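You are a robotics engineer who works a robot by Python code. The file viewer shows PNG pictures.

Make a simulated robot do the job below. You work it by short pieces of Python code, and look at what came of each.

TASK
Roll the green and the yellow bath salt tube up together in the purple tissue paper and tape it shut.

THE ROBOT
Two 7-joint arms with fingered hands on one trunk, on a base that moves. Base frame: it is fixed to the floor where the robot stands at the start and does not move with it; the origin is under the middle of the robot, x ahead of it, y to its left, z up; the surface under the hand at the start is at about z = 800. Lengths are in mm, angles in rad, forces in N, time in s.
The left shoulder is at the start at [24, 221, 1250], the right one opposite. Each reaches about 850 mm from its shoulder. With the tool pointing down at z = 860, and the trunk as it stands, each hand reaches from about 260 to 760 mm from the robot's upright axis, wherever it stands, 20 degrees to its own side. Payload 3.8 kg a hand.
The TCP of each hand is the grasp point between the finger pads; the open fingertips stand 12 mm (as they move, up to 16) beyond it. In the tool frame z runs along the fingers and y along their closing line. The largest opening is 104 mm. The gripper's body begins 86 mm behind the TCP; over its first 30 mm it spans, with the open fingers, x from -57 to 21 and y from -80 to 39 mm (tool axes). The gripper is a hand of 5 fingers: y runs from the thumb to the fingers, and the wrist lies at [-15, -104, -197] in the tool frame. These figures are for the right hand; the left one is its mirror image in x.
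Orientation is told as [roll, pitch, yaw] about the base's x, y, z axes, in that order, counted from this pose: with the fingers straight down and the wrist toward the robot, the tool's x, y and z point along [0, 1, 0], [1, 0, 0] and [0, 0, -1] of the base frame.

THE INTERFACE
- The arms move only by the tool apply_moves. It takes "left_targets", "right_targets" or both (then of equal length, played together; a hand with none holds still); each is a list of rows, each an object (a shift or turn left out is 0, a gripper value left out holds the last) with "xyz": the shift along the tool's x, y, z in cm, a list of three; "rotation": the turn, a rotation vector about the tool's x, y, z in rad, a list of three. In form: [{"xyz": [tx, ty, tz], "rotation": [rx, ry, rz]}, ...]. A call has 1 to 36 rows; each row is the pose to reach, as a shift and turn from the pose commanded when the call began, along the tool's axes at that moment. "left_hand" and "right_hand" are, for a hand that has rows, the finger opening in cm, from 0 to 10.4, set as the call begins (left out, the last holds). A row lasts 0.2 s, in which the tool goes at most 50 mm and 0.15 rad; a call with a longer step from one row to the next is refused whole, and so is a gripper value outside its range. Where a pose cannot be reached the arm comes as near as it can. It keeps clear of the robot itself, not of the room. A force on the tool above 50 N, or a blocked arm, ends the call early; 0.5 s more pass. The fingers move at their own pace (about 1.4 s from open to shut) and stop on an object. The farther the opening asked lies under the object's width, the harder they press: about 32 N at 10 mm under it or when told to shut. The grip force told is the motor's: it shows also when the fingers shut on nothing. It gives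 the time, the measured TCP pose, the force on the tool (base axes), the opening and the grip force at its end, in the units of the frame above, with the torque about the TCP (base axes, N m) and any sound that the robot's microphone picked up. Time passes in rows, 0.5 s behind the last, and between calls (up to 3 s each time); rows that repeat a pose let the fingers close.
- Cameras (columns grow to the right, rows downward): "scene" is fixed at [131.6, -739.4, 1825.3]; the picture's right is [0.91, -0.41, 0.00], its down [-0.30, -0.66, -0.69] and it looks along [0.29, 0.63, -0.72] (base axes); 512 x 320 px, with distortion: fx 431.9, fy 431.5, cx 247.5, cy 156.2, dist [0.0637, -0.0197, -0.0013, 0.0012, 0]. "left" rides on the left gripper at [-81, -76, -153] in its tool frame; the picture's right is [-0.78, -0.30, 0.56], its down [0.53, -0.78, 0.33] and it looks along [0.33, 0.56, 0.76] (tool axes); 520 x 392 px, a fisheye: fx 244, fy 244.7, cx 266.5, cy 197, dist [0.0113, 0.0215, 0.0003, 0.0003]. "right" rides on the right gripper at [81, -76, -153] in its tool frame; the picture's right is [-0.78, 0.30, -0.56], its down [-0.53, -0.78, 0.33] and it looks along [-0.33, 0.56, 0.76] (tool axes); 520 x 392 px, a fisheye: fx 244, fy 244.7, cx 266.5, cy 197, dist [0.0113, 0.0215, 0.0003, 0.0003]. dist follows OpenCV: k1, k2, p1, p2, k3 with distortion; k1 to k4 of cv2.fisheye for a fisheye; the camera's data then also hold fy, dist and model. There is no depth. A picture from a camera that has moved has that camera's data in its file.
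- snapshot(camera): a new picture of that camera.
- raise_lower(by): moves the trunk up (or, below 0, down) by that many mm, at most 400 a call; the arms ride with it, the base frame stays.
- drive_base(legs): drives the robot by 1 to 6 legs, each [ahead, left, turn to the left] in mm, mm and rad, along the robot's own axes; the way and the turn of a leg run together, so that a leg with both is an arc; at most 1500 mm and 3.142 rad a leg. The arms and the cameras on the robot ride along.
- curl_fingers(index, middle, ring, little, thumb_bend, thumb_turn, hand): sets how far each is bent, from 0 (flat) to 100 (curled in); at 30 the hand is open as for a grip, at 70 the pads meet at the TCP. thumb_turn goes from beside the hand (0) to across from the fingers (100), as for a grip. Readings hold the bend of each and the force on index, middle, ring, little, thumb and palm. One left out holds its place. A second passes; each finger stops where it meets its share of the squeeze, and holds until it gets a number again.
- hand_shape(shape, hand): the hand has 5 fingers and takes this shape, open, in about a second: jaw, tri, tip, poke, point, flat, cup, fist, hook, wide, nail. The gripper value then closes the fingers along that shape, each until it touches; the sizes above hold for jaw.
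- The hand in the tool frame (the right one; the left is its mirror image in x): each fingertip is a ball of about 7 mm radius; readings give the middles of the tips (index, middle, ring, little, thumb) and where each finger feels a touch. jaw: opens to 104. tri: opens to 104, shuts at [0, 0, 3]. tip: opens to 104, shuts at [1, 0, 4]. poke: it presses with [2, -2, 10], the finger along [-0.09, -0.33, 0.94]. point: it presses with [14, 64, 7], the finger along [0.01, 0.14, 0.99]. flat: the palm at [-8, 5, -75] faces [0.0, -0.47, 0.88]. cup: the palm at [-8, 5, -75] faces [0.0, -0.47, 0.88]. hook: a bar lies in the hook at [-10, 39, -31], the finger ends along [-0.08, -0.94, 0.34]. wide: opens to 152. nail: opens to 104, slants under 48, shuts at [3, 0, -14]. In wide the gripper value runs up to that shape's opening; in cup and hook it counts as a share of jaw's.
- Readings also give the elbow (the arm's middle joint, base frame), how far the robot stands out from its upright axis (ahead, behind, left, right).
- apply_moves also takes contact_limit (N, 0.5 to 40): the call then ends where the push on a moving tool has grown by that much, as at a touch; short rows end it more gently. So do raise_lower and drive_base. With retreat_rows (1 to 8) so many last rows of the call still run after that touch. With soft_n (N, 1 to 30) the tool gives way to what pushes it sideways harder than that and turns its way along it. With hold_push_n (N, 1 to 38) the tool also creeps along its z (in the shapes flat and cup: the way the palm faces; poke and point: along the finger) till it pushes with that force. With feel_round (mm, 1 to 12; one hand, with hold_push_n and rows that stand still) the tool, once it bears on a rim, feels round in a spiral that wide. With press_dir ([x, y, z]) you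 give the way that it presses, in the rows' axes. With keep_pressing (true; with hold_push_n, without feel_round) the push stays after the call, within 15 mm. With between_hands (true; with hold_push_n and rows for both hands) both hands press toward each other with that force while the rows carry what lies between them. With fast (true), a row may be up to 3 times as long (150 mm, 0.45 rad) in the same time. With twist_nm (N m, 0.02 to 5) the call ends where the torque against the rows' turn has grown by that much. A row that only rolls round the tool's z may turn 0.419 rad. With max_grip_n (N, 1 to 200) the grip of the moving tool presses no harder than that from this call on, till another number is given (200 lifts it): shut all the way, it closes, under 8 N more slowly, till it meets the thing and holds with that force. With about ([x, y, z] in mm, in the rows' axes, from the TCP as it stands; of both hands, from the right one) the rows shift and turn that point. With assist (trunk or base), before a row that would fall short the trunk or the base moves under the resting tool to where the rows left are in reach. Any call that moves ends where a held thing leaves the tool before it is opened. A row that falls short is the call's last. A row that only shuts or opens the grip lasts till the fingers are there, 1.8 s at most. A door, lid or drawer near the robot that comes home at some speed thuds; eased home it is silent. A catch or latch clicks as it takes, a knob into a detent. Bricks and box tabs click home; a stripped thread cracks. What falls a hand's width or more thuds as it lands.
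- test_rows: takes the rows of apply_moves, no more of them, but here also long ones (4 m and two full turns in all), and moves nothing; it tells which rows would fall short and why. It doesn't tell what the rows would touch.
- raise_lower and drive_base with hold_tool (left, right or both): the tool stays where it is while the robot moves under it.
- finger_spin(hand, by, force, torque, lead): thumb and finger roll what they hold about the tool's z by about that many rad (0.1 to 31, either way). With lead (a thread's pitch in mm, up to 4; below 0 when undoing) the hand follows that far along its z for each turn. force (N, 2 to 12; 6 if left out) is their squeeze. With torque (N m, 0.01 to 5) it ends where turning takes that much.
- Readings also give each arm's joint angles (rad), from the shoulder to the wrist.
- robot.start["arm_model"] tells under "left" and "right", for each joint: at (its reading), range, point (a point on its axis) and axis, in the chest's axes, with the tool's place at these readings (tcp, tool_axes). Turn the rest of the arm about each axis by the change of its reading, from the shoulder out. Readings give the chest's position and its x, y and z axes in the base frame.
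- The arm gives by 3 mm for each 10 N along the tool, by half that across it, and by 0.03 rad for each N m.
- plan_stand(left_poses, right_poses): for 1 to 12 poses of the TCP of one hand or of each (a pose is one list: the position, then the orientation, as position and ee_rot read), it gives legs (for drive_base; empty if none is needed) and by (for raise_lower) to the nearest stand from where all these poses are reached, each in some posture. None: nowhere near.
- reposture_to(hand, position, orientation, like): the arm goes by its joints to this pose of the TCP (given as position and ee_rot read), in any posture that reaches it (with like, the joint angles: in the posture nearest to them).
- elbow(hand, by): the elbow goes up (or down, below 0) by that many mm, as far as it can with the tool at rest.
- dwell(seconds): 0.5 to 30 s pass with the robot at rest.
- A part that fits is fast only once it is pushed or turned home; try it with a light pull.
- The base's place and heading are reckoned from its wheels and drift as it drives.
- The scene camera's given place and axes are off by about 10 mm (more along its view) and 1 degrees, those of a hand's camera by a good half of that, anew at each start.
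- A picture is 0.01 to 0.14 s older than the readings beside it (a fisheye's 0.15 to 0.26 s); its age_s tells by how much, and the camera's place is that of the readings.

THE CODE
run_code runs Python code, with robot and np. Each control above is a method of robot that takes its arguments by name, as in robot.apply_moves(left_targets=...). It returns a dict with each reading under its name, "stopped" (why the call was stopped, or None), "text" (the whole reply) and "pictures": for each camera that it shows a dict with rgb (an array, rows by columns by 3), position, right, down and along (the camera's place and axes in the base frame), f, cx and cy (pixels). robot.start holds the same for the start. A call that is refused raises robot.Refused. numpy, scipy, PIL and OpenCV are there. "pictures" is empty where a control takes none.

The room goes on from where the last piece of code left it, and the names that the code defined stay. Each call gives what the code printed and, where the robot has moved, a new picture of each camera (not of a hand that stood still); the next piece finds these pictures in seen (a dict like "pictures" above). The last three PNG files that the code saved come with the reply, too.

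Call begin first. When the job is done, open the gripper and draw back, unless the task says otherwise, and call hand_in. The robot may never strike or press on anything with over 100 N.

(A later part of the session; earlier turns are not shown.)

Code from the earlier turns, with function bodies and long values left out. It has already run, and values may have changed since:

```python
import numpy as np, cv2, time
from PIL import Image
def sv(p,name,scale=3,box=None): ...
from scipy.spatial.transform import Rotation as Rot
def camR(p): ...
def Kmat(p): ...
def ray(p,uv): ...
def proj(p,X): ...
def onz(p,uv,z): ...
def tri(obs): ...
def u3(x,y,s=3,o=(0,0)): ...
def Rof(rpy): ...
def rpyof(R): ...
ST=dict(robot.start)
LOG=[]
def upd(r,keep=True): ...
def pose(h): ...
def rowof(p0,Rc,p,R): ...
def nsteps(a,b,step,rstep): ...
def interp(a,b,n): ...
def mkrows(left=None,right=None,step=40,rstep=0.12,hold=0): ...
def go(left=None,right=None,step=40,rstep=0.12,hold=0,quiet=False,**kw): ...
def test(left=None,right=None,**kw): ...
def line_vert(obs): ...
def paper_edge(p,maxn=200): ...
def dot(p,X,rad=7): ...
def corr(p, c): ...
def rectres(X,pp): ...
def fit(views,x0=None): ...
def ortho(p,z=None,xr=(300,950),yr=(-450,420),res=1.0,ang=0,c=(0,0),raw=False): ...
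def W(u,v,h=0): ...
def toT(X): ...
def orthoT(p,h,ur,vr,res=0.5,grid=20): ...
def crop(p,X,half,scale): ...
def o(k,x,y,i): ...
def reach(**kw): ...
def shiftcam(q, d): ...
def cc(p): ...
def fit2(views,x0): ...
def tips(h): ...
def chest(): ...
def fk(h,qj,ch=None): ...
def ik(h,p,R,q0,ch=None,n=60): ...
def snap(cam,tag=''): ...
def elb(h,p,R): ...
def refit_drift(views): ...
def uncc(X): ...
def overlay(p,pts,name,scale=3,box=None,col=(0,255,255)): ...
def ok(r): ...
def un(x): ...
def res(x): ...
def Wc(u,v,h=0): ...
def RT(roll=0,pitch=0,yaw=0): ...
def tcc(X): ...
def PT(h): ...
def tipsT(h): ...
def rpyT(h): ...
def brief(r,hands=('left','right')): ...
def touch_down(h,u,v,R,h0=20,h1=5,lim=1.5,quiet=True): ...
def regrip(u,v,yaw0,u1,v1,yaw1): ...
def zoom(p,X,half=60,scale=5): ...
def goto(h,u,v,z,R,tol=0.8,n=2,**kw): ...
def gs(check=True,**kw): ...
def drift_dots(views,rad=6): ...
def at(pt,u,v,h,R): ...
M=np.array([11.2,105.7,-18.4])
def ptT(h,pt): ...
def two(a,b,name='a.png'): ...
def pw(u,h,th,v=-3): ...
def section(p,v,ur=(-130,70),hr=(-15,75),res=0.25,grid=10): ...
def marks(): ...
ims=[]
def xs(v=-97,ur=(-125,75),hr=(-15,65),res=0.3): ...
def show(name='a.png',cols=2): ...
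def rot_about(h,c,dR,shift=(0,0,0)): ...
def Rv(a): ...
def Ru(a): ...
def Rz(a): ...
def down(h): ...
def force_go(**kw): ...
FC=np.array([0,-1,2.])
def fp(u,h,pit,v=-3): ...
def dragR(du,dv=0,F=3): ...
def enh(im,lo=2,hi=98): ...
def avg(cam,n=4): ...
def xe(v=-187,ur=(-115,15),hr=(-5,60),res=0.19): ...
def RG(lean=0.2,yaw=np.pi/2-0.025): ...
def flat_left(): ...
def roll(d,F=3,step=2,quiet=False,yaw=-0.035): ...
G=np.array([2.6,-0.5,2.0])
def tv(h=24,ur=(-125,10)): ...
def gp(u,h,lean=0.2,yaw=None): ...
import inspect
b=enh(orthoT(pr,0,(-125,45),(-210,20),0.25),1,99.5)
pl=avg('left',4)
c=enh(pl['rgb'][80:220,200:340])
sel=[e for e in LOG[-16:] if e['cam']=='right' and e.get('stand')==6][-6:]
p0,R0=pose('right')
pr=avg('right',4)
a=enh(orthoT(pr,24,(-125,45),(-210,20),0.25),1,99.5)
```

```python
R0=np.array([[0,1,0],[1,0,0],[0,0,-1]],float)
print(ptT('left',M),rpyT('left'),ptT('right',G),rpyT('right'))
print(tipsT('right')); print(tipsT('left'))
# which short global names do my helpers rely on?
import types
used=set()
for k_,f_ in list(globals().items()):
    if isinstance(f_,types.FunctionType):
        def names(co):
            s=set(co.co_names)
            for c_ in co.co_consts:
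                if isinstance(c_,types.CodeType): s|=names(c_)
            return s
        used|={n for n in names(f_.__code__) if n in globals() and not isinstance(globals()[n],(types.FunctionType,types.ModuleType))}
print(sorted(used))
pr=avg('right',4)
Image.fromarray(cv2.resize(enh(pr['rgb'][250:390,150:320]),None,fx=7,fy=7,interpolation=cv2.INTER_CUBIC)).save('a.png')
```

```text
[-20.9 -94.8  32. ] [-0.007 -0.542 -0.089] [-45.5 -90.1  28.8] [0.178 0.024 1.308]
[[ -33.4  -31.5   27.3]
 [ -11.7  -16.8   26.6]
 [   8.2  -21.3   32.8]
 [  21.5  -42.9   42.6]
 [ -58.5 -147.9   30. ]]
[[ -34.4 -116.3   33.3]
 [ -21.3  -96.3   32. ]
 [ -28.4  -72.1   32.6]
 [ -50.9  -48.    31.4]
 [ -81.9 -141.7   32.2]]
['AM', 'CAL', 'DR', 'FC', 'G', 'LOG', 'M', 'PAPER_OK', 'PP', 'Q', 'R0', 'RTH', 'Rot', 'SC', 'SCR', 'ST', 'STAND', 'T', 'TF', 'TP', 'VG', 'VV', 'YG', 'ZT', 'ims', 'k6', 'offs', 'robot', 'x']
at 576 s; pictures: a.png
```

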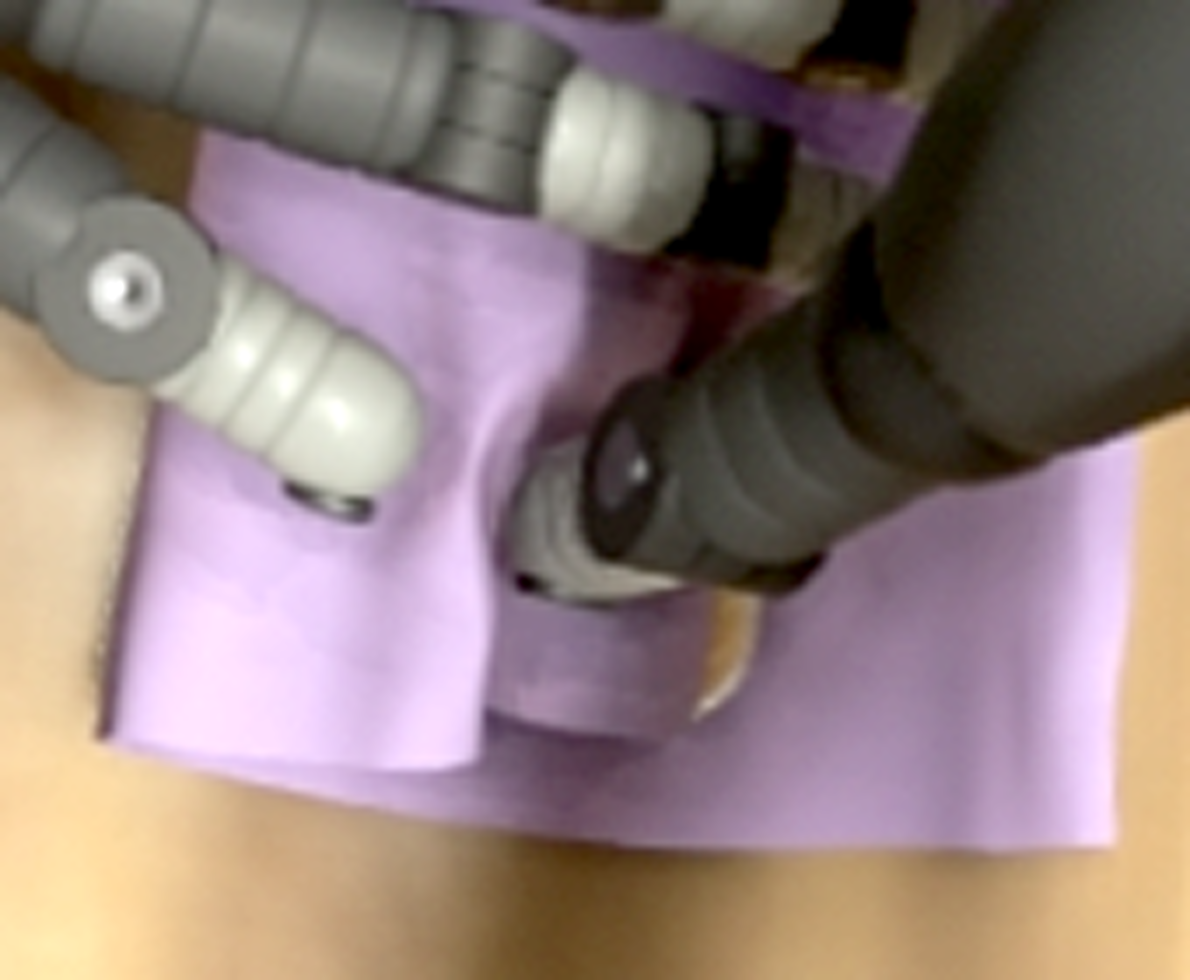

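```python
pp_,RR_=pose('right')
r=force_go(right=[(pp_+Wc(4,0,8)-Wc(0,0,0),RR_),gp(-30,60)],step=6,rstep=0.05,hold=1)
print(ptT('left',M),ST['left_contact_force'],ptT('right',G))
pr=avg('right',4)
Image.fromarray(enh(orthoT(pr,24,(-125,45),(-210,20),0.25),1,99.5)).save('a.png')
print(tcc(pr['position']))
```

```text
R [-28.4 -91.   61.6] [0.196 0.004 1.47 ] F [-0.1, -0.2, 0.0] w 103.4 g 0.0 ff [0.0, 0.0, 0.0, 0.0, 0.0, 0.0] el [-129. -482.  349.]
[-22.9 -96.1  33.3] [-0.4, -0.5, 1.5] [-31.4 -91.2  60.2]
[ -85.681 -162.644  227.446]
at 578 s; pictures: scene, right, a.png
```

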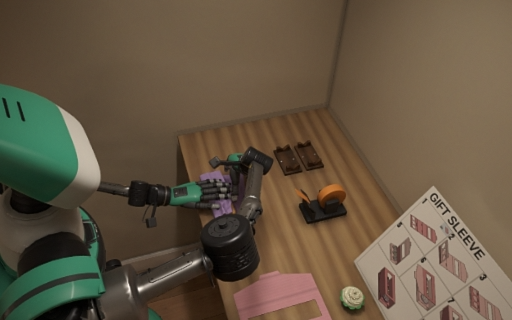

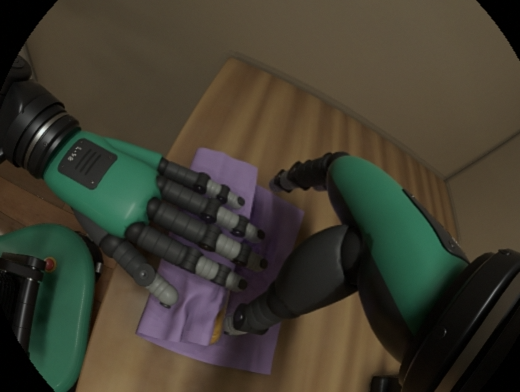

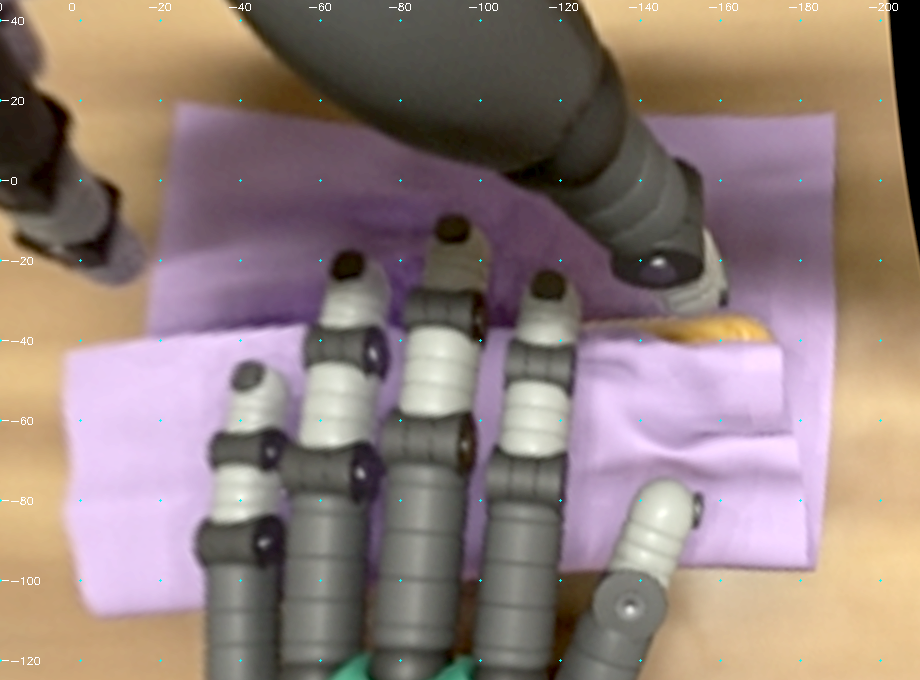

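```python
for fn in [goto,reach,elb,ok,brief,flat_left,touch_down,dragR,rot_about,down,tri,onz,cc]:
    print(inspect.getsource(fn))
print(ST['right_joint angles'])
print([ (j['range']) for j in robot.start['arm_model']['right']['joints']] if 'joints' in robot.start['arm_model']['right'] else robot.start['arm_model']['right'])
print(reach(right=[gp(-10,110),(Wc(20,-240,110),RT(0,-0.3,1.4)),(Wc(25,-265,60),RT(0,-0.9,1.4))]))
```

```text
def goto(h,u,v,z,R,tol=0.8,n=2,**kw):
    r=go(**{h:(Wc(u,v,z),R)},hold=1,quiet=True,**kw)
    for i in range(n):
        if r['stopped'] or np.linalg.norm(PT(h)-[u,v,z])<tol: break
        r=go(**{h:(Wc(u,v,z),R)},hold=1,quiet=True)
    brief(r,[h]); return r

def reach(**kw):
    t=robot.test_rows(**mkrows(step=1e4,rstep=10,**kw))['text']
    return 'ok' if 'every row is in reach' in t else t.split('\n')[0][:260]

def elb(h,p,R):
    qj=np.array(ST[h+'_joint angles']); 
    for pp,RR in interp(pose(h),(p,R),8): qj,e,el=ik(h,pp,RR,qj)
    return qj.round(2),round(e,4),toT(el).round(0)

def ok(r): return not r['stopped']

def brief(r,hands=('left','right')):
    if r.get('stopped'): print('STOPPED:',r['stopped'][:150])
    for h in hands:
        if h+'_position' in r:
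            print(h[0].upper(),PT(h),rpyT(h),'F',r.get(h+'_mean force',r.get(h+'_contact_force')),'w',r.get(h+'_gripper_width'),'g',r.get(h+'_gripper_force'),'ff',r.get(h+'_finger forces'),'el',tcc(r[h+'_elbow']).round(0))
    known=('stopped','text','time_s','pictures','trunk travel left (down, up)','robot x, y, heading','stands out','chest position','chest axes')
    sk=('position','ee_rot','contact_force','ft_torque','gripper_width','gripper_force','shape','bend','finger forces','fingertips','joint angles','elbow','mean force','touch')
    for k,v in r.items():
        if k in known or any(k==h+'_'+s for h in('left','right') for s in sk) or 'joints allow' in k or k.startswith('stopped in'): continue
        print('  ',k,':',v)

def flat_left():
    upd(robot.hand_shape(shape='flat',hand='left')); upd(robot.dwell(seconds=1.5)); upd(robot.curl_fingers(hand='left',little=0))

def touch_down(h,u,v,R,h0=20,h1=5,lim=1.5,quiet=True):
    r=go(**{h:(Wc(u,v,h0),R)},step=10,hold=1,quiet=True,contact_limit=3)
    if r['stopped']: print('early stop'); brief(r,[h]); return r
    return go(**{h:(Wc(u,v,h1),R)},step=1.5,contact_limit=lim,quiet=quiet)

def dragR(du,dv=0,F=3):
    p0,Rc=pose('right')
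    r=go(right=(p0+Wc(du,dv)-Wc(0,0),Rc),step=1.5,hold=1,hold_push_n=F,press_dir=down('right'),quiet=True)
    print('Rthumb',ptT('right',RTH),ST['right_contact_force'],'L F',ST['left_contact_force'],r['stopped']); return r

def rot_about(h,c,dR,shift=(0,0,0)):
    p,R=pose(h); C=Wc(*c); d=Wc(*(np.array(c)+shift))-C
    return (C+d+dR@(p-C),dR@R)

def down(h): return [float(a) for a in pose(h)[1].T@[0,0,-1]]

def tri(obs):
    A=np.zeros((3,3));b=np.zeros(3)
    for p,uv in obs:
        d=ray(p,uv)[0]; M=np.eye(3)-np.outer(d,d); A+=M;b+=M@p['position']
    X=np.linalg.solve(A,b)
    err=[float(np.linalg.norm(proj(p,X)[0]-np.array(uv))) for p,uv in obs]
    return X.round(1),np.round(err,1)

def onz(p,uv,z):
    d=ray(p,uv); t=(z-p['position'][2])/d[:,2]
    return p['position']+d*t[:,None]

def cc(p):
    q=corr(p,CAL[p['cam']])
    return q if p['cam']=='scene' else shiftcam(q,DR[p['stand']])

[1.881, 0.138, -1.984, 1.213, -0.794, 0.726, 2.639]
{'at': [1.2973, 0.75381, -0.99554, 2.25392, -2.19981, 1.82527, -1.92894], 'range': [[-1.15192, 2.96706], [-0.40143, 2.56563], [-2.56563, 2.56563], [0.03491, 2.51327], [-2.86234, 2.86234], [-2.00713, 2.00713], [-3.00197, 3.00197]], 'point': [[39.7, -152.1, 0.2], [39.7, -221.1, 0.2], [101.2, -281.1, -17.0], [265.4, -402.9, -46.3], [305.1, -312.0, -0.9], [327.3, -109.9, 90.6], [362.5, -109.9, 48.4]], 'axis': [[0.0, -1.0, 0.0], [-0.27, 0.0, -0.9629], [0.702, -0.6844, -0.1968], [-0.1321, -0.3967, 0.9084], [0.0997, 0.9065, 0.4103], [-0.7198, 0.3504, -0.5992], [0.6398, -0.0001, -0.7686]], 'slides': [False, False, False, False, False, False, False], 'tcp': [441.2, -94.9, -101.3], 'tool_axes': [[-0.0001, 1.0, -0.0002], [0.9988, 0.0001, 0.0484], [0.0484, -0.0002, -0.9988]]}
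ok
at 578 s; pictures: scene
```

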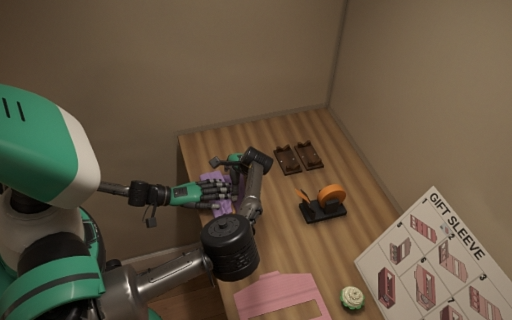

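```python
r=force_go(right=[gp(-10,110)],step=20,hold=0)
r=upd(robot.hand_shape(shape='tip',hand='right'))
r=force_go(right=[(Wc(15,-240,115),RT(0.1,-0.3,1.4))],step=25,rstep=0.08,right_hand=0.5)
print(ST['right_joint angles'])
print(elb('right',Wc(25,-265,60),RT(0,-0.9,1.4)))
r=gs(right=[(Wc(25,-265,90),RT(0,-0.9,1.4))],step=25,rstep=0.08,hold=1)
print(ST['right_joint angles'],tipsT('right'))
pr=avg('right',2); print(tcc(pr['position']))
```

```text
R [ -7.6 -89.6 110.4] [0.208 0.003 1.467] F [0.3, 0.0, -0.3] w 103.4 g 0.1 ff [0.0, 0.1, 0.0, 0.0, 0.1, 0.0] el [-131. -474.  360.]
R [  15.5 -240.9  114.8] [ 0.089 -0.303  1.405] F [0.1, 0.1, -0.8] w 7.3 g 0.0 ff [0.0, 0.0, 0.0, 0.0, 0.1, 0.0] el [-164. -664.  339.]
[1.873, 0.792, -1.869, 1.676, -0.787, 0.572, 2.346]
(array([ 0.94,  0.9 , -1.13,  1.6 , -0.23,  0.6 ,  1.25]), np.float64(0.0001), array([-233., -703.,  180.]))
R [  26.5 -263.4   89.5] [ 0.005 -0.902  1.391] F [-0.2, -0.6, -0.5] w 3.8 g 0.0 ff [0.0, 0.0, 0.0, 0.0, 0.0, 0.0] el [-231. -710.  193.]
[1.0, 0.934, -1.145, 1.656, -0.232, 0.562, 1.316] [[  27.6 -253.9   93.8]
 [  28.6 -304.1  115.1]
 [  43.4 -314.8  118.7]
 [  52.2 -321.7  121.3]
 [  25.2 -267.1   80.7]]
[ -81.755 -415.559  124.246]
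at 584 s; pictures: scene, right
```

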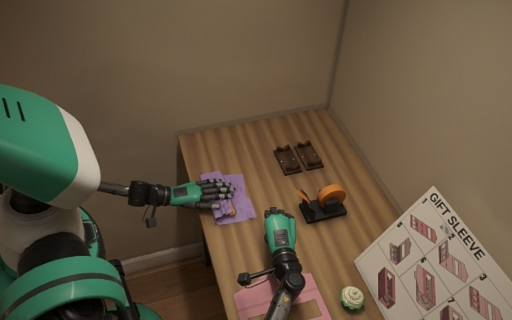

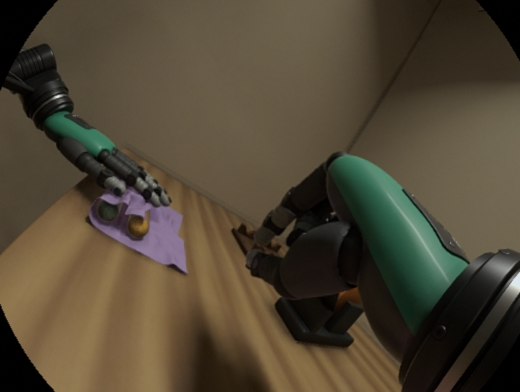

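```python
TR2=(Wc(30,-185,42),RT(0,-0.9,1.4))
r=gs(right=[TR2],step=20,rstep=0.08,hold=1,contact_limit=4)
pr=avg('right',4); print(tcc(pr['position']))
ims.clear(); ims.append(enh(section(pr,-170,(-125,45),(-10,60),0.18))); ims.append(enh(section(pr,-186,(-125,45),(-10,60),0.18))); show('a.png',1)
```

```text
R [  30.5 -185.3   42.8] [ 0.007 -0.898  1.403] F [0.4, -0.7, 1.1] w 3.8 g 0.1 ff [0.2, 0.1, 0.1, 0.0, 0.1, 0.1] el [-206. -643.  156.]
[ -77.675 -337.176   77.646]
at 588 s; pictures: scene, right, a.png
```

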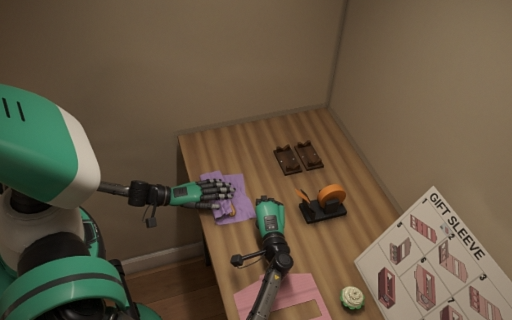

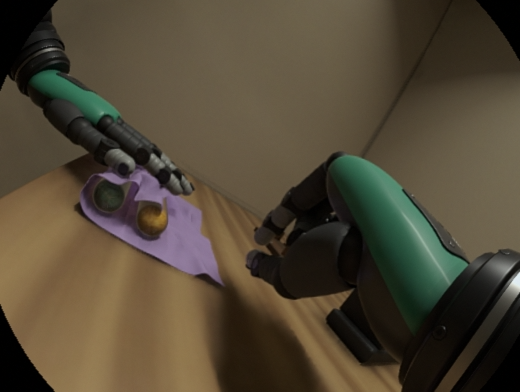

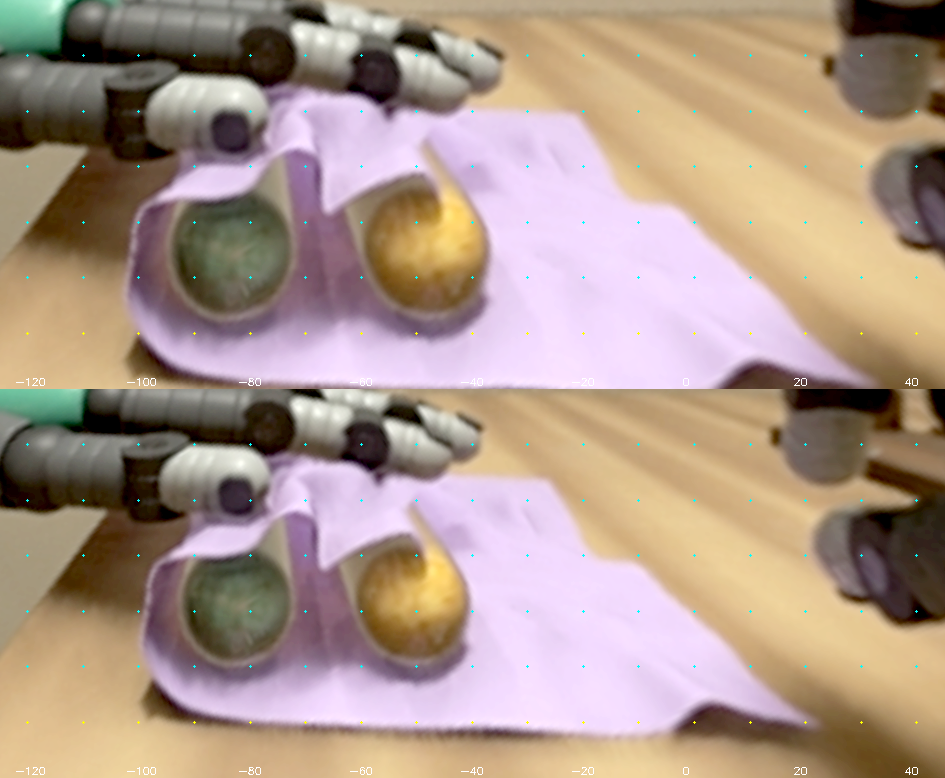

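```python
print(FC if not hasattr(FC,'shape') else FC.round(1))
r=force_go(right=[(Wc(25,-230,110),RT(0,-0.7,1.4))],step=25,rstep=0.08)
print(reach(right=[(Wc(15,-220,125),RT(0.3,0,1.57))]))
r=gs(right=[(Wc(15,-220,125),RT(0.3,0,1.57))],step=25,rstep=0.08)
r=upd(robot.hand_shape(shape='jaw',hand='right'))
print(ST['right_bend'],ST['right_fingertips'])
for ib,tb in [(30,15),(24,25),(18,35),(12,45)]:
    r=upd(robot.curl_fingers(hand='right',index=ib,thumb_bend=tb,middle=10,ring=10,little=10))
    print(ST['right_bend'],ST['right_fingertips'])
print(ST['right_joint angles'])
```

```text
[ 0. -1.  2.]
R [  23.3 -230.2  111.4] [-0.002 -0.703  1.393] F [-0.3, -0.4, 0.2] w 3.8 g 0.0 ff [0.0, 0.1, 0.0, 0.0, 0.1, 0.1] el [-195. -697.  255.]
ok
R [  14.5 -220.9  124.9] [0.303 0.005 1.571] F [-0.4, -1.0, -0.9] w 3.8 g 0.1 ff [0.0, 0.0, 0.0, 0.0, 0.0, 0.0] el [-132. -562.  366.]
[34.0, 33.0, 34.0, 42.0, 35.0, 99.0] [[4.2, 53.8, 3.5], [-10.6, 55.3, 4.5], [-28.1, 54.3, 1.5], [-43.5, 47.2, -14.0], [1.3, -55.3, 2.1]]
[31.0, 24.0, 23.0, 31.0, 19.0, 97.0] [[5.7, 58.5, 3.7], [-9.5, 69.4, 1.5], [-28.9, 70.0, -3.3], [-45.4, 54.9, -17.3], [-1.0, -69.3, -2.2]]
[31.0, 17.0, 17.0, 33.0, 23.0, 97.0] [[5.7, 58.5, 3.7], [-10.8, 81.0, -3.1], [-29.7, 77.5, -6.3], [-45.0, 53.4, -17.0], [-0.3, -62.4, -0.1]]
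[29.0, 14.0, 12.0, 26.0, 23.0, 97.0] [[7.0, 60.1, 1.9], [-11.6, 86.7, -5.4], [-30.6, 84.0, -11.0], [-45.9, 59.8, -20.3], [1.5, -60.0, 2.0]]
[28.0, 11.0, 10.0, 28.0, 25.0, 98.0] [[6.7, 61.9, 1.3], [-10.3, 91.1, -7.4], [-31.4, 86.9, -14.1], [-46.3, 57.9, -19.9], [0.4, -62.6, 0.8]]
[1.967, 0.415, -1.97, 1.216, -0.583, 1.07, 2.334]
at 598 s; pictures: scene, right
```

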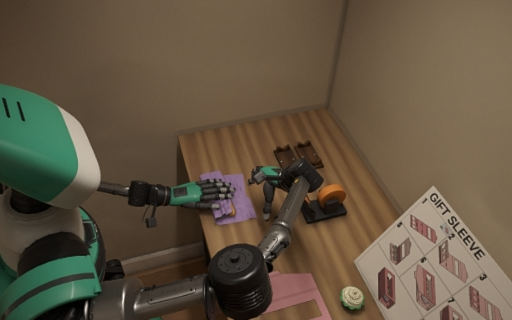

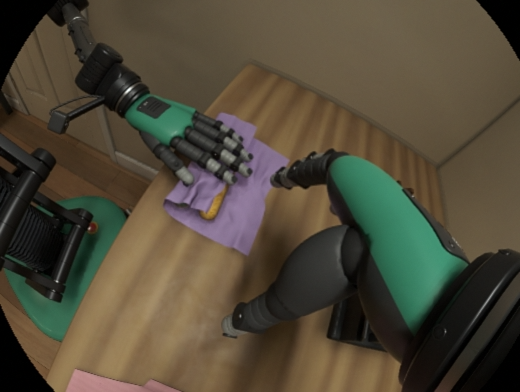

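```python
r=go(right=pose('right'),hold=1,max_grip_n=12,quiet=True)
print(ST['right_bend'])
for kw_ in [dict(index=18),dict(thumb_bend=30),dict(thumb_bend=40),dict(index=12),dict(little=5)]:
    r=upd(robot.curl_fingers(hand='right',**kw_))
    print(kw_,ST['right_bend'],ST['right_fingertips'],ST['right_finger forces'])
r=upd(robot.dwell(seconds=1)); print(ST['right_bend'],ST['right_fingertips'])
print(r['text'][-600:])
```

```text
[21.0, 10.0, 10.0, 26.0, 33.0, 100.0]
{'index': 18} [17.0, 10.0, 10.0, 25.0, 33.0, 100.0] [[7.9, 76.7, -6.1], [-10.8, 92.2, -7.1], [-31.4, 86.9, -14.1], [-46.2, 60.3, -21.2], [5.9, -60.0, 1.4]] [0.0, 0.1, 0.1, 0.1, 0.0, 0.0]
{'thumb_bend': 30} [17.0, 10.0, 10.0, 27.0, 25.0, 98.0] [[7.9, 76.7, -6.1], [-10.8, 92.2, -7.1], [-31.4, 86.9, -14.1], [-46.5, 59.6, -20.5], [-0.2, -59.3, 2.0]] [0.0, 0.0, 0.1, 0.1, 0.0, 0.1]
{'thumb_bend': 40} [17.0, 10.0, 10.0, 25.0, 33.0, 99.0] [[7.9, 76.7, -6.1], [-10.8, 92.2, -7.1], [-31.4, 86.9, -14.1], [-46.0, 61.0, -21.1], [3.1, -59.4, 1.0]] [0.0, 0.0, 0.0, 0.0, 0.1, 0.1]
{'index': 12} [13.0, 10.0, 10.0, 26.0, 33.0, 100.0] [[8.8, 83.1, -12.1], [-10.8, 92.2, -7.1], [-31.4, 86.9, -14.1], [-46.5, 59.3, -20.6], [3.1, -59.4, 1.0]] [0.0, 0.0, 0.1, 0.0, 0.0, 0.0]
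{'little': 5} [12.0, 10.0, 10.0, 13.0, 33.0, 100.0] [[8.9, 82.8, -11.4], [-10.8, 92.2, -7.1], [-31.4, 86.9, -14.1], [-49.8, 68.7, -27.5], [1.2, -60.0, 1.4]] [0.0, 0.1, 0.1, 0.0, 0.1, 0.0]
[12.0, 10.0, 10.0, 2.0, 22.0, 100.0] [[8.9, 82.8, -11.4], [-10.8, 92.2, -7.1], [-31.4, 86.9, -14.1], [-51.5, 74.1, -33.8], [1.2, -60.0, 1.4]]
: fingers
right_bend: [12.0, 10.0, 10.0, 2.0, 22.0, 100.0]
right_finger forces: [0.0, 0.0, 0.1, 0.0, 0.0, 0.0]
right_fingertips: [[8.9, 82.8, -11.4], [-10.8, 92.2, -7.1], [-31.4, 86.9, -14.1], [-51.5, 74.1, -33.8], [1.2, -60.0, 1.4]]
right_joint angles: [1.967, 0.415, -1.97, 1.216, -0.583, 1.07, 2.334]
right_elbow: [267.4, -405.2, 1167.3]
trunk travel left (down, up): [-200.0, 257.0]
robot x, y, heading: [-77.9, -106.8, 0.047]
stands out: [646.0, 387.0, 487.0, 392.0]
chest position: [-60.6, -105.1, 1125.3]
chest axes: [[0.9839, 0.0464, -0.1724], [-0.0472, 0.9989, 0.0], [0.1722, 0.0082, 0.985]]
at 607 s; pictures: scene, right
```

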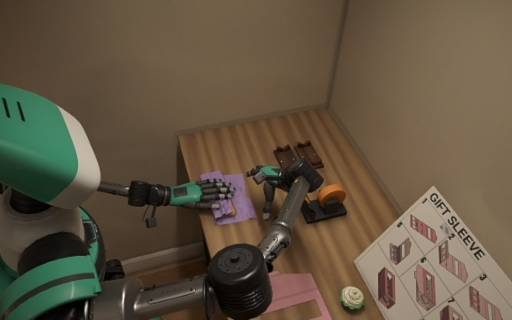

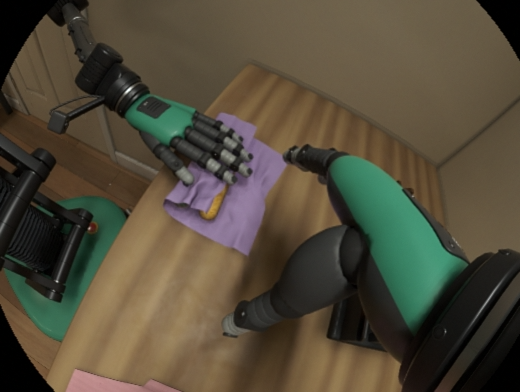

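```python
r=go(right=pose('right'),hold=2,max_grip_n=200,right_hand=10.4,quiet=True)
r=upd(robot.hand_shape(shape='jaw',hand='right'))
for i_ in range(3):
    r=upd(robot.dwell(seconds=0.5)); print(ST['right_bend'],ST['right_fingertips'])
for kw_ in [dict(middle=12,ring=10,little=15),dict(index=20),dict(thumb_bend=36),dict(thumb_bend=44)]:
    r=upd(robot.curl_fingers(hand='right',**kw_))
    print(kw_,ST['right_bend'],ST['right_fingertips'],ST['right_finger forces'])
for i_ in range(2):
    r=upd(robot.dwell(seconds=0.5)); print(ST['right_bend'],ST['right_fingertips'])
```

```text
[30.0, 30.0, 30.0, 31.0, 34.0, 97.0] [[6.0, 57.5, 3.1], [-10.7, 58.5, 3.7], [-27.4, 60.3, 0.2], [-43.0, 57.1, -19.3], [-0.5, -59.2, 2.3]]
[30.0, 30.0, 30.0, 31.0, 34.0, 97.0] [[6.0, 57.5, 3.1], [-10.7, 58.5, 3.7], [-27.4, 60.3, 0.2], [-43.0, 57.1, -19.3], [-0.5, -59.2, 2.3]]
[30.0, 30.0, 30.0, 31.0, 34.0, 97.0] [[6.0, 57.5, 3.1], [-10.7, 58.5, 3.7], [-27.4, 60.3, 0.2], [-43.0, 57.1, -19.3], [-0.5, -59.2, 2.3]]
{'middle': 12, 'ring': 10, 'little': 15} [30.0, 13.0, 10.0, 17.0, 34.0, 98.0] [[6.0, 57.5, 3.1], [-11.1, 87.9, -5.1], [-31.2, 86.5, -13.4], [-47.2, 66.5, -25.4], [-0.5, -59.2, 2.3]] [0.1, 0.0, 0.0, 0.1, 0.0, 0.0]
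{'index': 20} [20.0, 12.0, 10.0, 16.0, 34.0, 99.0] [[7.5, 73.5, -3.8], [-10.8, 89.3, -5.6], [-31.2, 86.5, -13.4], [-48.2, 65.2, -26.0], [-0.5, -59.2, 2.3]] [0.1, 0.0, 0.0, 0.0, 0.0, 0.0]
{'thumb_bend': 36} [20.0, 12.0, 10.0, 16.0, 33.0, 100.0] [[7.5, 73.5, -3.8], [-10.8, 89.3, -5.6], [-31.2, 86.5, -13.4], [-47.8, 67.0, -25.9], [0.8, -52.4, 3.0]] [0.0, 0.0, 0.0, 0.1, 0.0, 0.1]
{'thumb_bend': 44} [20.0, 12.0, 10.0, 15.0, 33.0, 100.0] [[7.5, 73.5, -3.8], [-10.8, 89.3, -5.6], [-31.2, 86.5, -13.4], [-47.8, 67.0, -25.9], [2.6, -50.2, 3.9]] [0.0, 0.0, 0.0, 0.0, 0.0, 0.1]
[20.0, 12.0, 10.0, 15.0, 33.0, 100.0] [[7.5, 73.5, -3.8], [-10.8, 89.3, -5.6], [-31.2, 86.5, -13.4], [-47.8, 67.0, -25.9], [2.6, -50.2, 3.9]]
[20.0, 12.0, 10.0, 15.0, 33.0, 100.0] [[7.5, 73.5, -3.8], [-10.8, 89.3, -5.6], [-31.2, 86.5, -13.4], [-47.8, 67.0, -25.9], [2.6, -50.2, 3.9]]
at 615 s; pictures: scene, right
```

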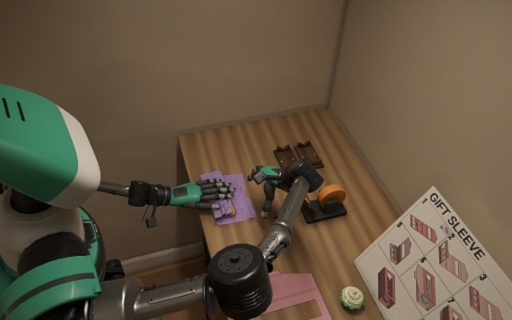

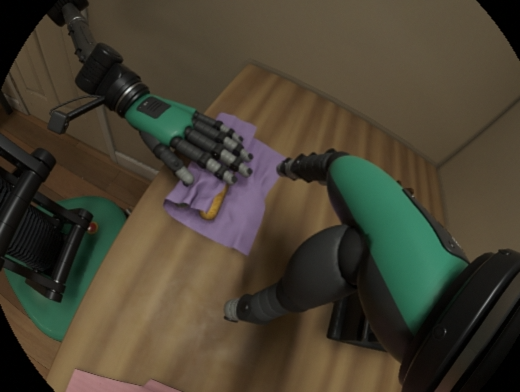

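```python
r=upd(robot.hand_shape(shape='jaw',hand='right'))
r=upd(robot.curl_fingers(hand='right',middle=0,ring=0,little=0))
r=upd(robot.dwell(seconds=1.0))
ft_=np.array(ST['right_fingertips']); print(ST['right_bend'],ft_)
G=(ft_[0]+ft_[4])/2
VG=-93
def gq(u,h,ly=0.0,lean=0.4,v=None):
    # two-point guide: midpoint at (u,v,h), line of the two tips level and at yaw ly
    f=np.array(ST['right_fingertips']); d=f[0]-f[4]; g=(f[0]+f[4])/2
    Rr_=Rv(lean)@RT(0,0,np.pi/2)
    dw=Rr_@d; dw/=np.linalg.norm(dw)
    want=Wc(-np.sin(ly),np.cos(ly),0)-Wc(0,0,0)
    ax=np.cross(dw,want); Rr_=Rot.from_rotvec(ax/np.linalg.norm(ax)*np.arcsin(np.linalg.norm(ax))).as_matrix()@Rr_
    return at(g,u,VG if v is None else v,h,Rr_)
print(reach(right=[gq(0,100),gq(-10,12),gq(-44,12)]))
r=gs(right=[gq(5,100)],step=25,rstep=0.08,hold=1)
print(tipsT('right'))
```

```text
[31.0, 0.0, 0.0, 0.0, 31.0, 99.0] [[  6.6  57.1   2.7]
 [-11.5 106.1 -19.2]
 [-33.   97.2 -24.4]
 [-54.2  76.1 -36.8]
 [  0.5 -59.9   0.7]]
ok
R [  8.4 -91.9  99.3] [ 0.406 -0.001  1.519] F [0.3, 0.5, 0.0] w 102.7 g 0.0 ff [0.1, 0.0, 0.0, 0.0, 0.1, 0.0] el [-141. -425.  321.]
[[   4.2  -34.5   99.5]
 [  31.9   13.1  112.5]
 [  53.3    3.1  108.8]
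 [  76.5  -19.2  111.8]
 [   4.6 -151.7   98.8]]
at 620 s; pictures: scene, right
```

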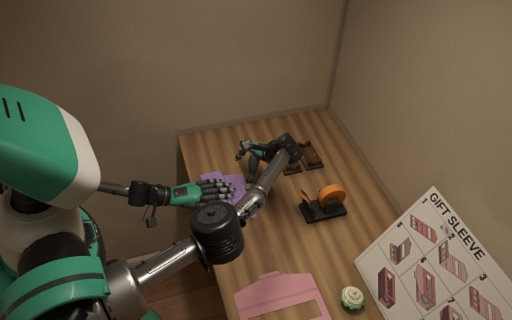

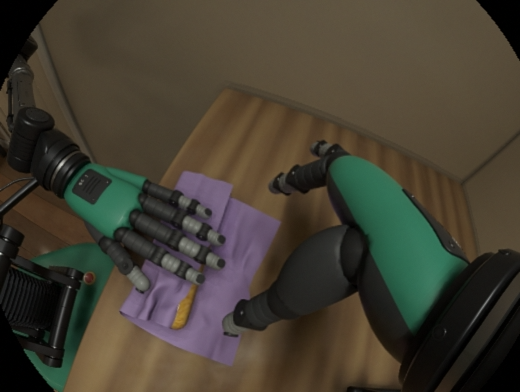

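```python
def tv2(h=24,ur=(-125,30),n=3,res=0.26):
    p=avg('right',n); ims.append(enh(orthoT(p,h,ur,(-205,20),res),1,99.5)); return p
ims.clear(); tv2()
r=force_go(right=[gq(-12,45),gq(-14,14)],step=10,hold=1,contact_limit=3)
print(tipsT('right')); pr=tv2(12); print(tcc(pr['position'])); show('a.png',2)
```

```text
R [ -7.7 -93.   11.5] [0.398 0.002 1.519] F [-0.3, 1.0, 0.2] w 102.8 g 0.1 ff [0.0, 0.1, 0.1, 0.0, 0.0, 0.0] el [-141. -431.  275.]
[[ -11.9  -35.6   11.5]
 [  15.7   12.1   24.6]
 [  37.1    2.    21.1]
 [  60.3  -20.3   24.3]
 [ -11.5 -152.8   11.2]]
[ -28.115 -166.553  184.946]
at 624 s; pictures: scene, right, a.png
```

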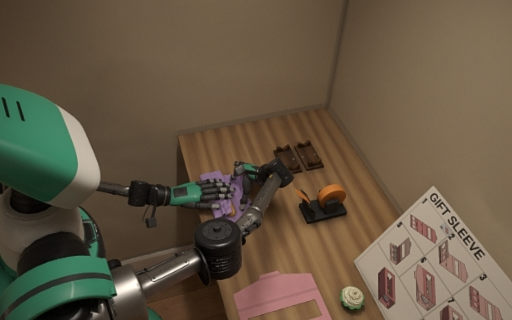

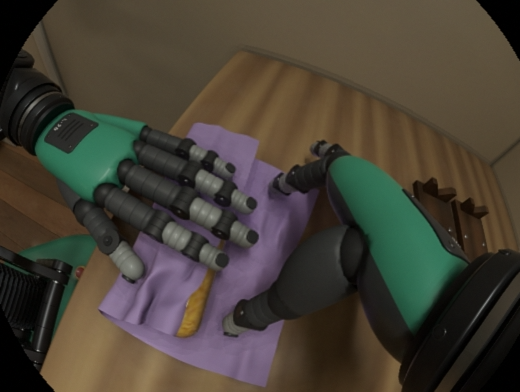

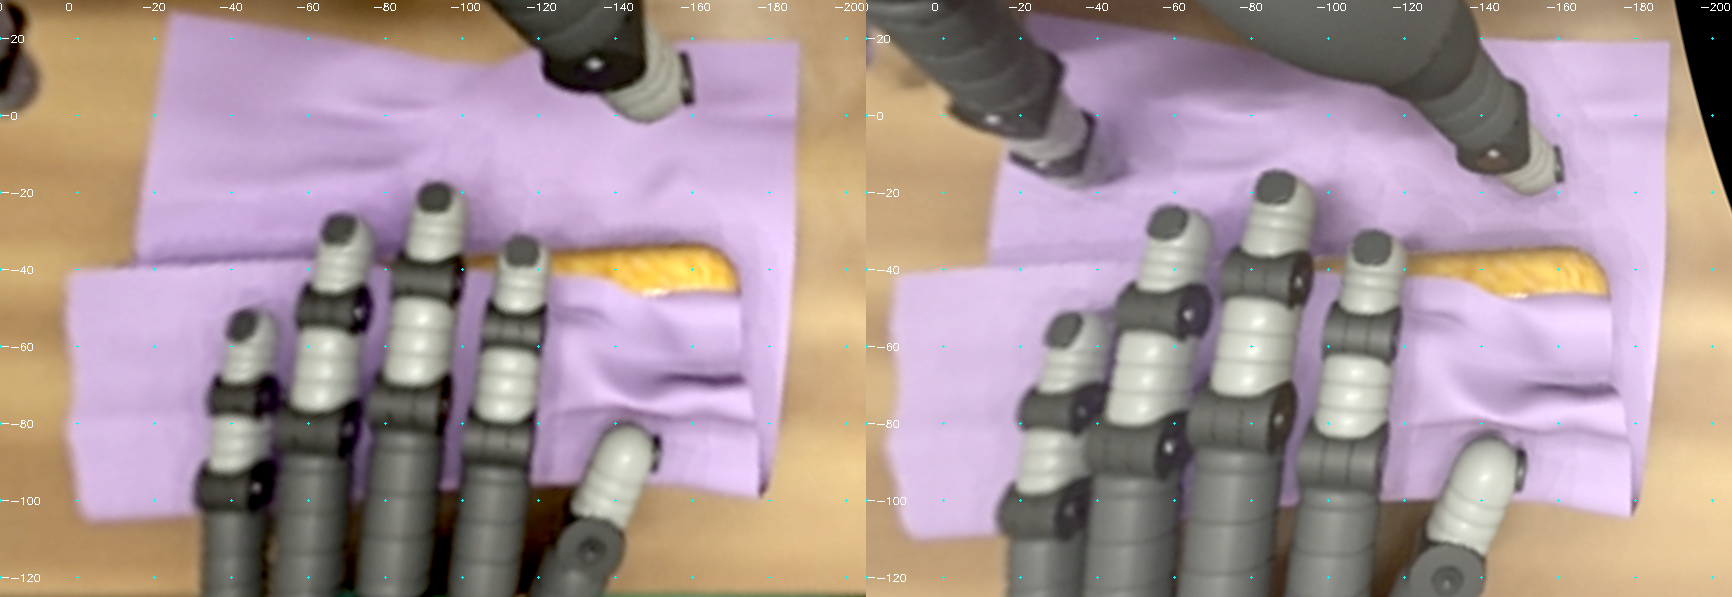

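```python
ims.clear()
r=force_go(right=[gq(-25,12)],step=4,hold=1,contact_limit=3)
r=force_go(right=[gq(-35,12)],step=2,hold=1,contact_limit=3)
print(tipsT('right')[[0,4]],ptT('left',M),ST['left_contact_force']); pr=tv2(20)
if ok(r):
    r=force_go(right=[gq(-42.5,12)],step=1.5,hold=1,contact_limit=3)
    print(tipsT('right')[[0,4]],ptT('left',M),ST['left_contact_force']); pr=tv2(20)
show('a.png',2)
```

```text
R [-22.4 -89.9  14. ] [0.397 0.015 1.509] F [1.0, 0.1, 0.1] w 102.8 g 0.0 ff [0.1, 0.0, 0.1, 0.1, 0.1, 0.0] el [-136. -446.  280.]
R [-30.3 -92.   12.6] [0.395 0.003 1.52 ] F [-0.3, -0.1, 0.7] w 102.8 g 0.0 ff [0.0, 0.0, 0.1, 0.0, 0.1, 0.0] el [-135. -454.  282.]
[[ -34.5  -34.6   12.5]
 [ -34.  -151.7   12.4]] [-23.  -96.3  33.5] [-0.4, 0.5, 1.4]
R [-36.3 -92.   10.6] [0.396 0.004 1.512] F [0.9, 0.5, -0.7] w 102.8 g 0.2 ff [0.1, 0.0, 0.1, 0.0, 0.7, 0.1] el [-135. -458.  282.]
[[ -40.1  -34.6   10.5]
 [ -39.7 -152.2    9.3]] [-23.2 -96.3  33.8] [-0.7, -0.2, 1.6]
at 633 s; pictures: scene, right, a.png
```

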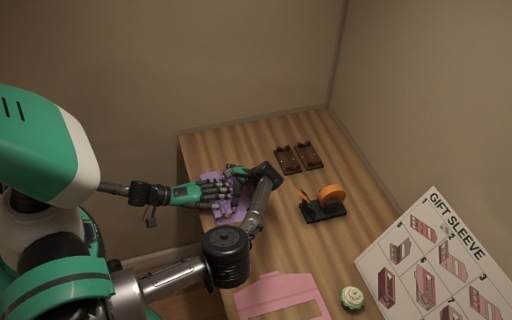

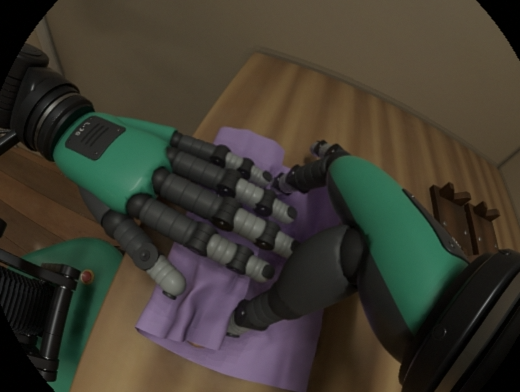

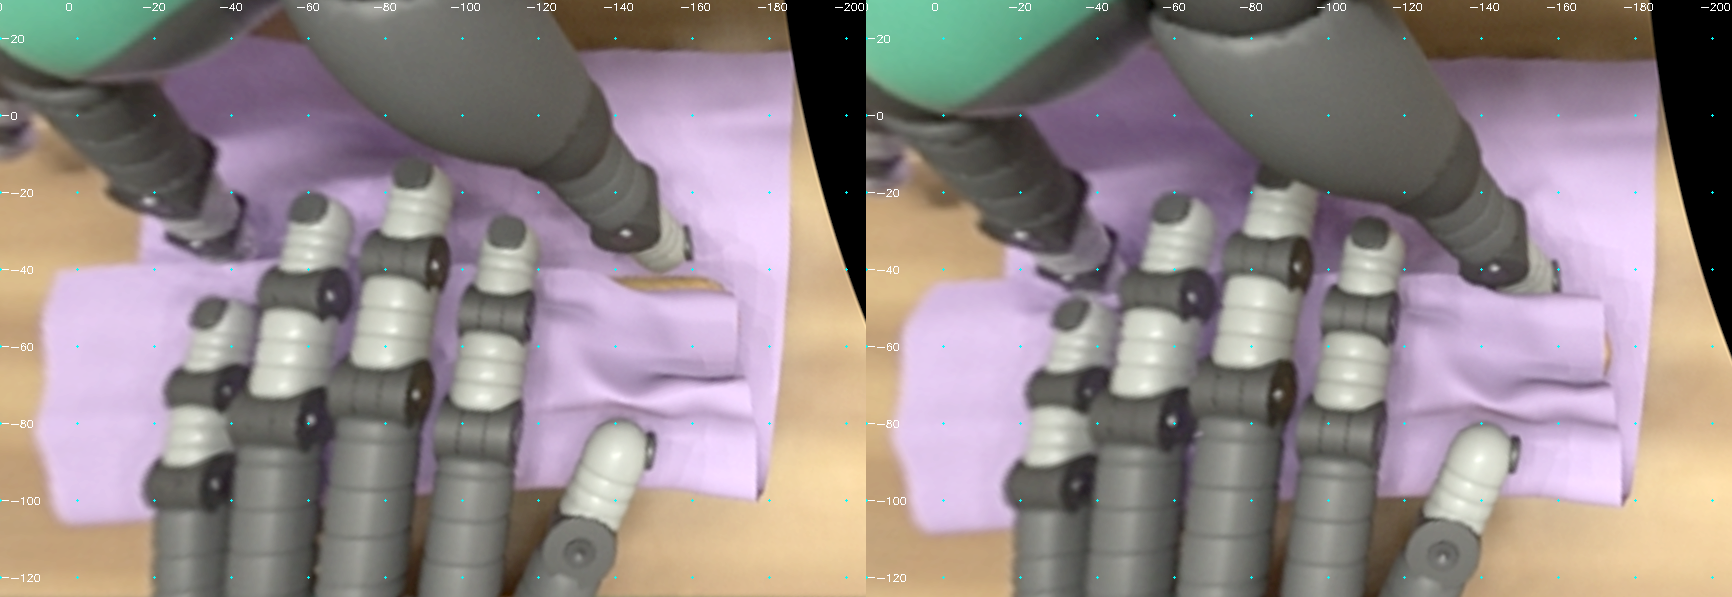

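```python
ims.clear(); VG=-89
r=force_go(right=[gq(-28,12),gq(-27,40),gq(-55,41)],step=5,hold=1,contact_limit=3)
print(tipsT('right')[[0,4]]); tv2(24)
if ok(r):
    f_=tipsT('right'); gm=(f_[0]+f_[4])/2; print(gm)
    pp_,RR_=pose('right')
    r=go(right=(pp_+Wc(-56-gm[0],0,27-gm[2])-Wc(0,0,0),RR_),step=1.2,contact_limit=1.8)
    print(tipsT('right')[[0,4]],ST['left_contact_force']); tv2(24)
show('a.png',2)
```

```text
R [-53.1 -87.2  42.7] [0.401 0.013 1.511] F [-0.8, 1.0, 0.3] w 102.8 g 0.0 ff [0.1, 0.0, 0.0, 0.0, 0.0, 0.0] el [-134. -466.  309.]
[[ -56.9  -29.8   42.1]
 [ -56.8 -146.5   42.7]]
[-56.85 -88.15  42.4 ]
STOPPED: stopped in row 11 (right hand): the force on the tool changed by as much as was asked; the commanded pose now lies on the row's line, as far along as 
R [-51.6 -87.6  33.5] [0.401 0.013 1.511] F [0.0, 0.4, 1.4] w 102.9 g 0.1 ff [0.0, 0.1, 0.0, 0.0, 0.1, 0.0] el [-132. -466.  300.]
[[ -55.3  -30.2   32.9]
 [ -55.2 -146.9   33.5]] [-0.3, 0.0, 1.6]
at 642 s; pictures: scene, right, a.png
```

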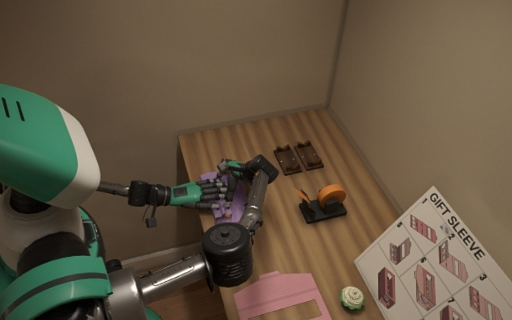

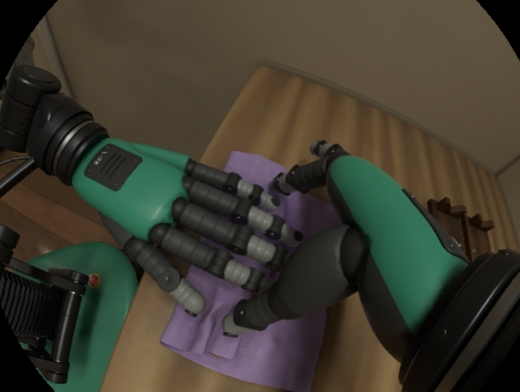

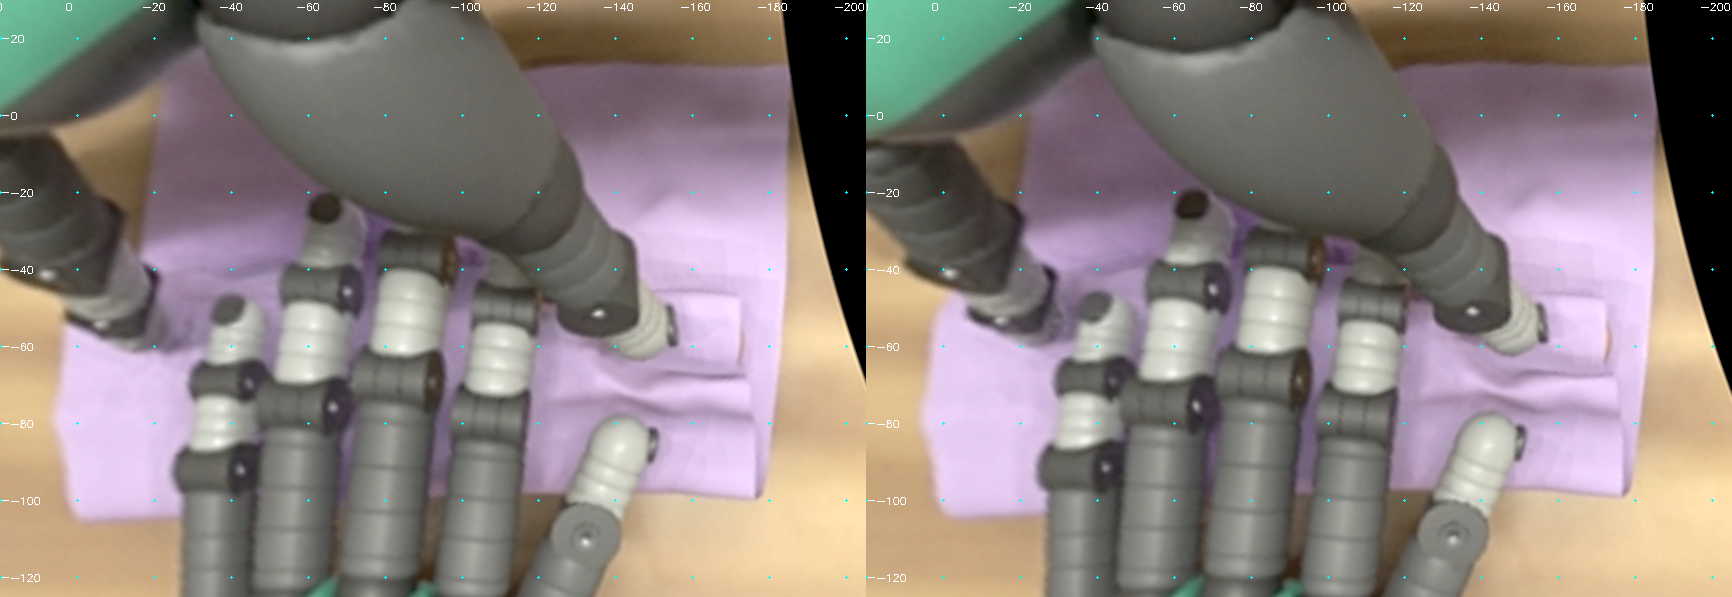

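```python
ims.clear()
r=go(right=pose('right'),hold=5,hold_push_n=3,press_dir=down('right'),keep_pressing=True)
print(tipsT('right')[[0,4]]); tv2(24)
RL=RT(0,-0.54,-0.02)
print(ptT('left',M),rpyT('left'))
print(reach(left=[at(M,-42,-94,42,RL),at(M,-42,-94,30,RL),at(M,40,-96,30,RL)]))
show('a.png',1)
```

```text
R [-51.2 -87.6  33. ] [0.401 0.013 1.511] F [0.21, -0.4, 2.27] w 102.8 g 0.1 ff [0.0, 0.0, 0.1, 0.0, 0.0, 0.1] el [-132. -465.  300.]
   right_still pressing with : 3
[[ -54.9  -30.1   32.4]
 [ -55.9 -147.5   33.1]]
[-23.1 -96.3  33.5] [-0.009 -0.542 -0.088]
ok
at 650 s; pictures: scene, a.png
```

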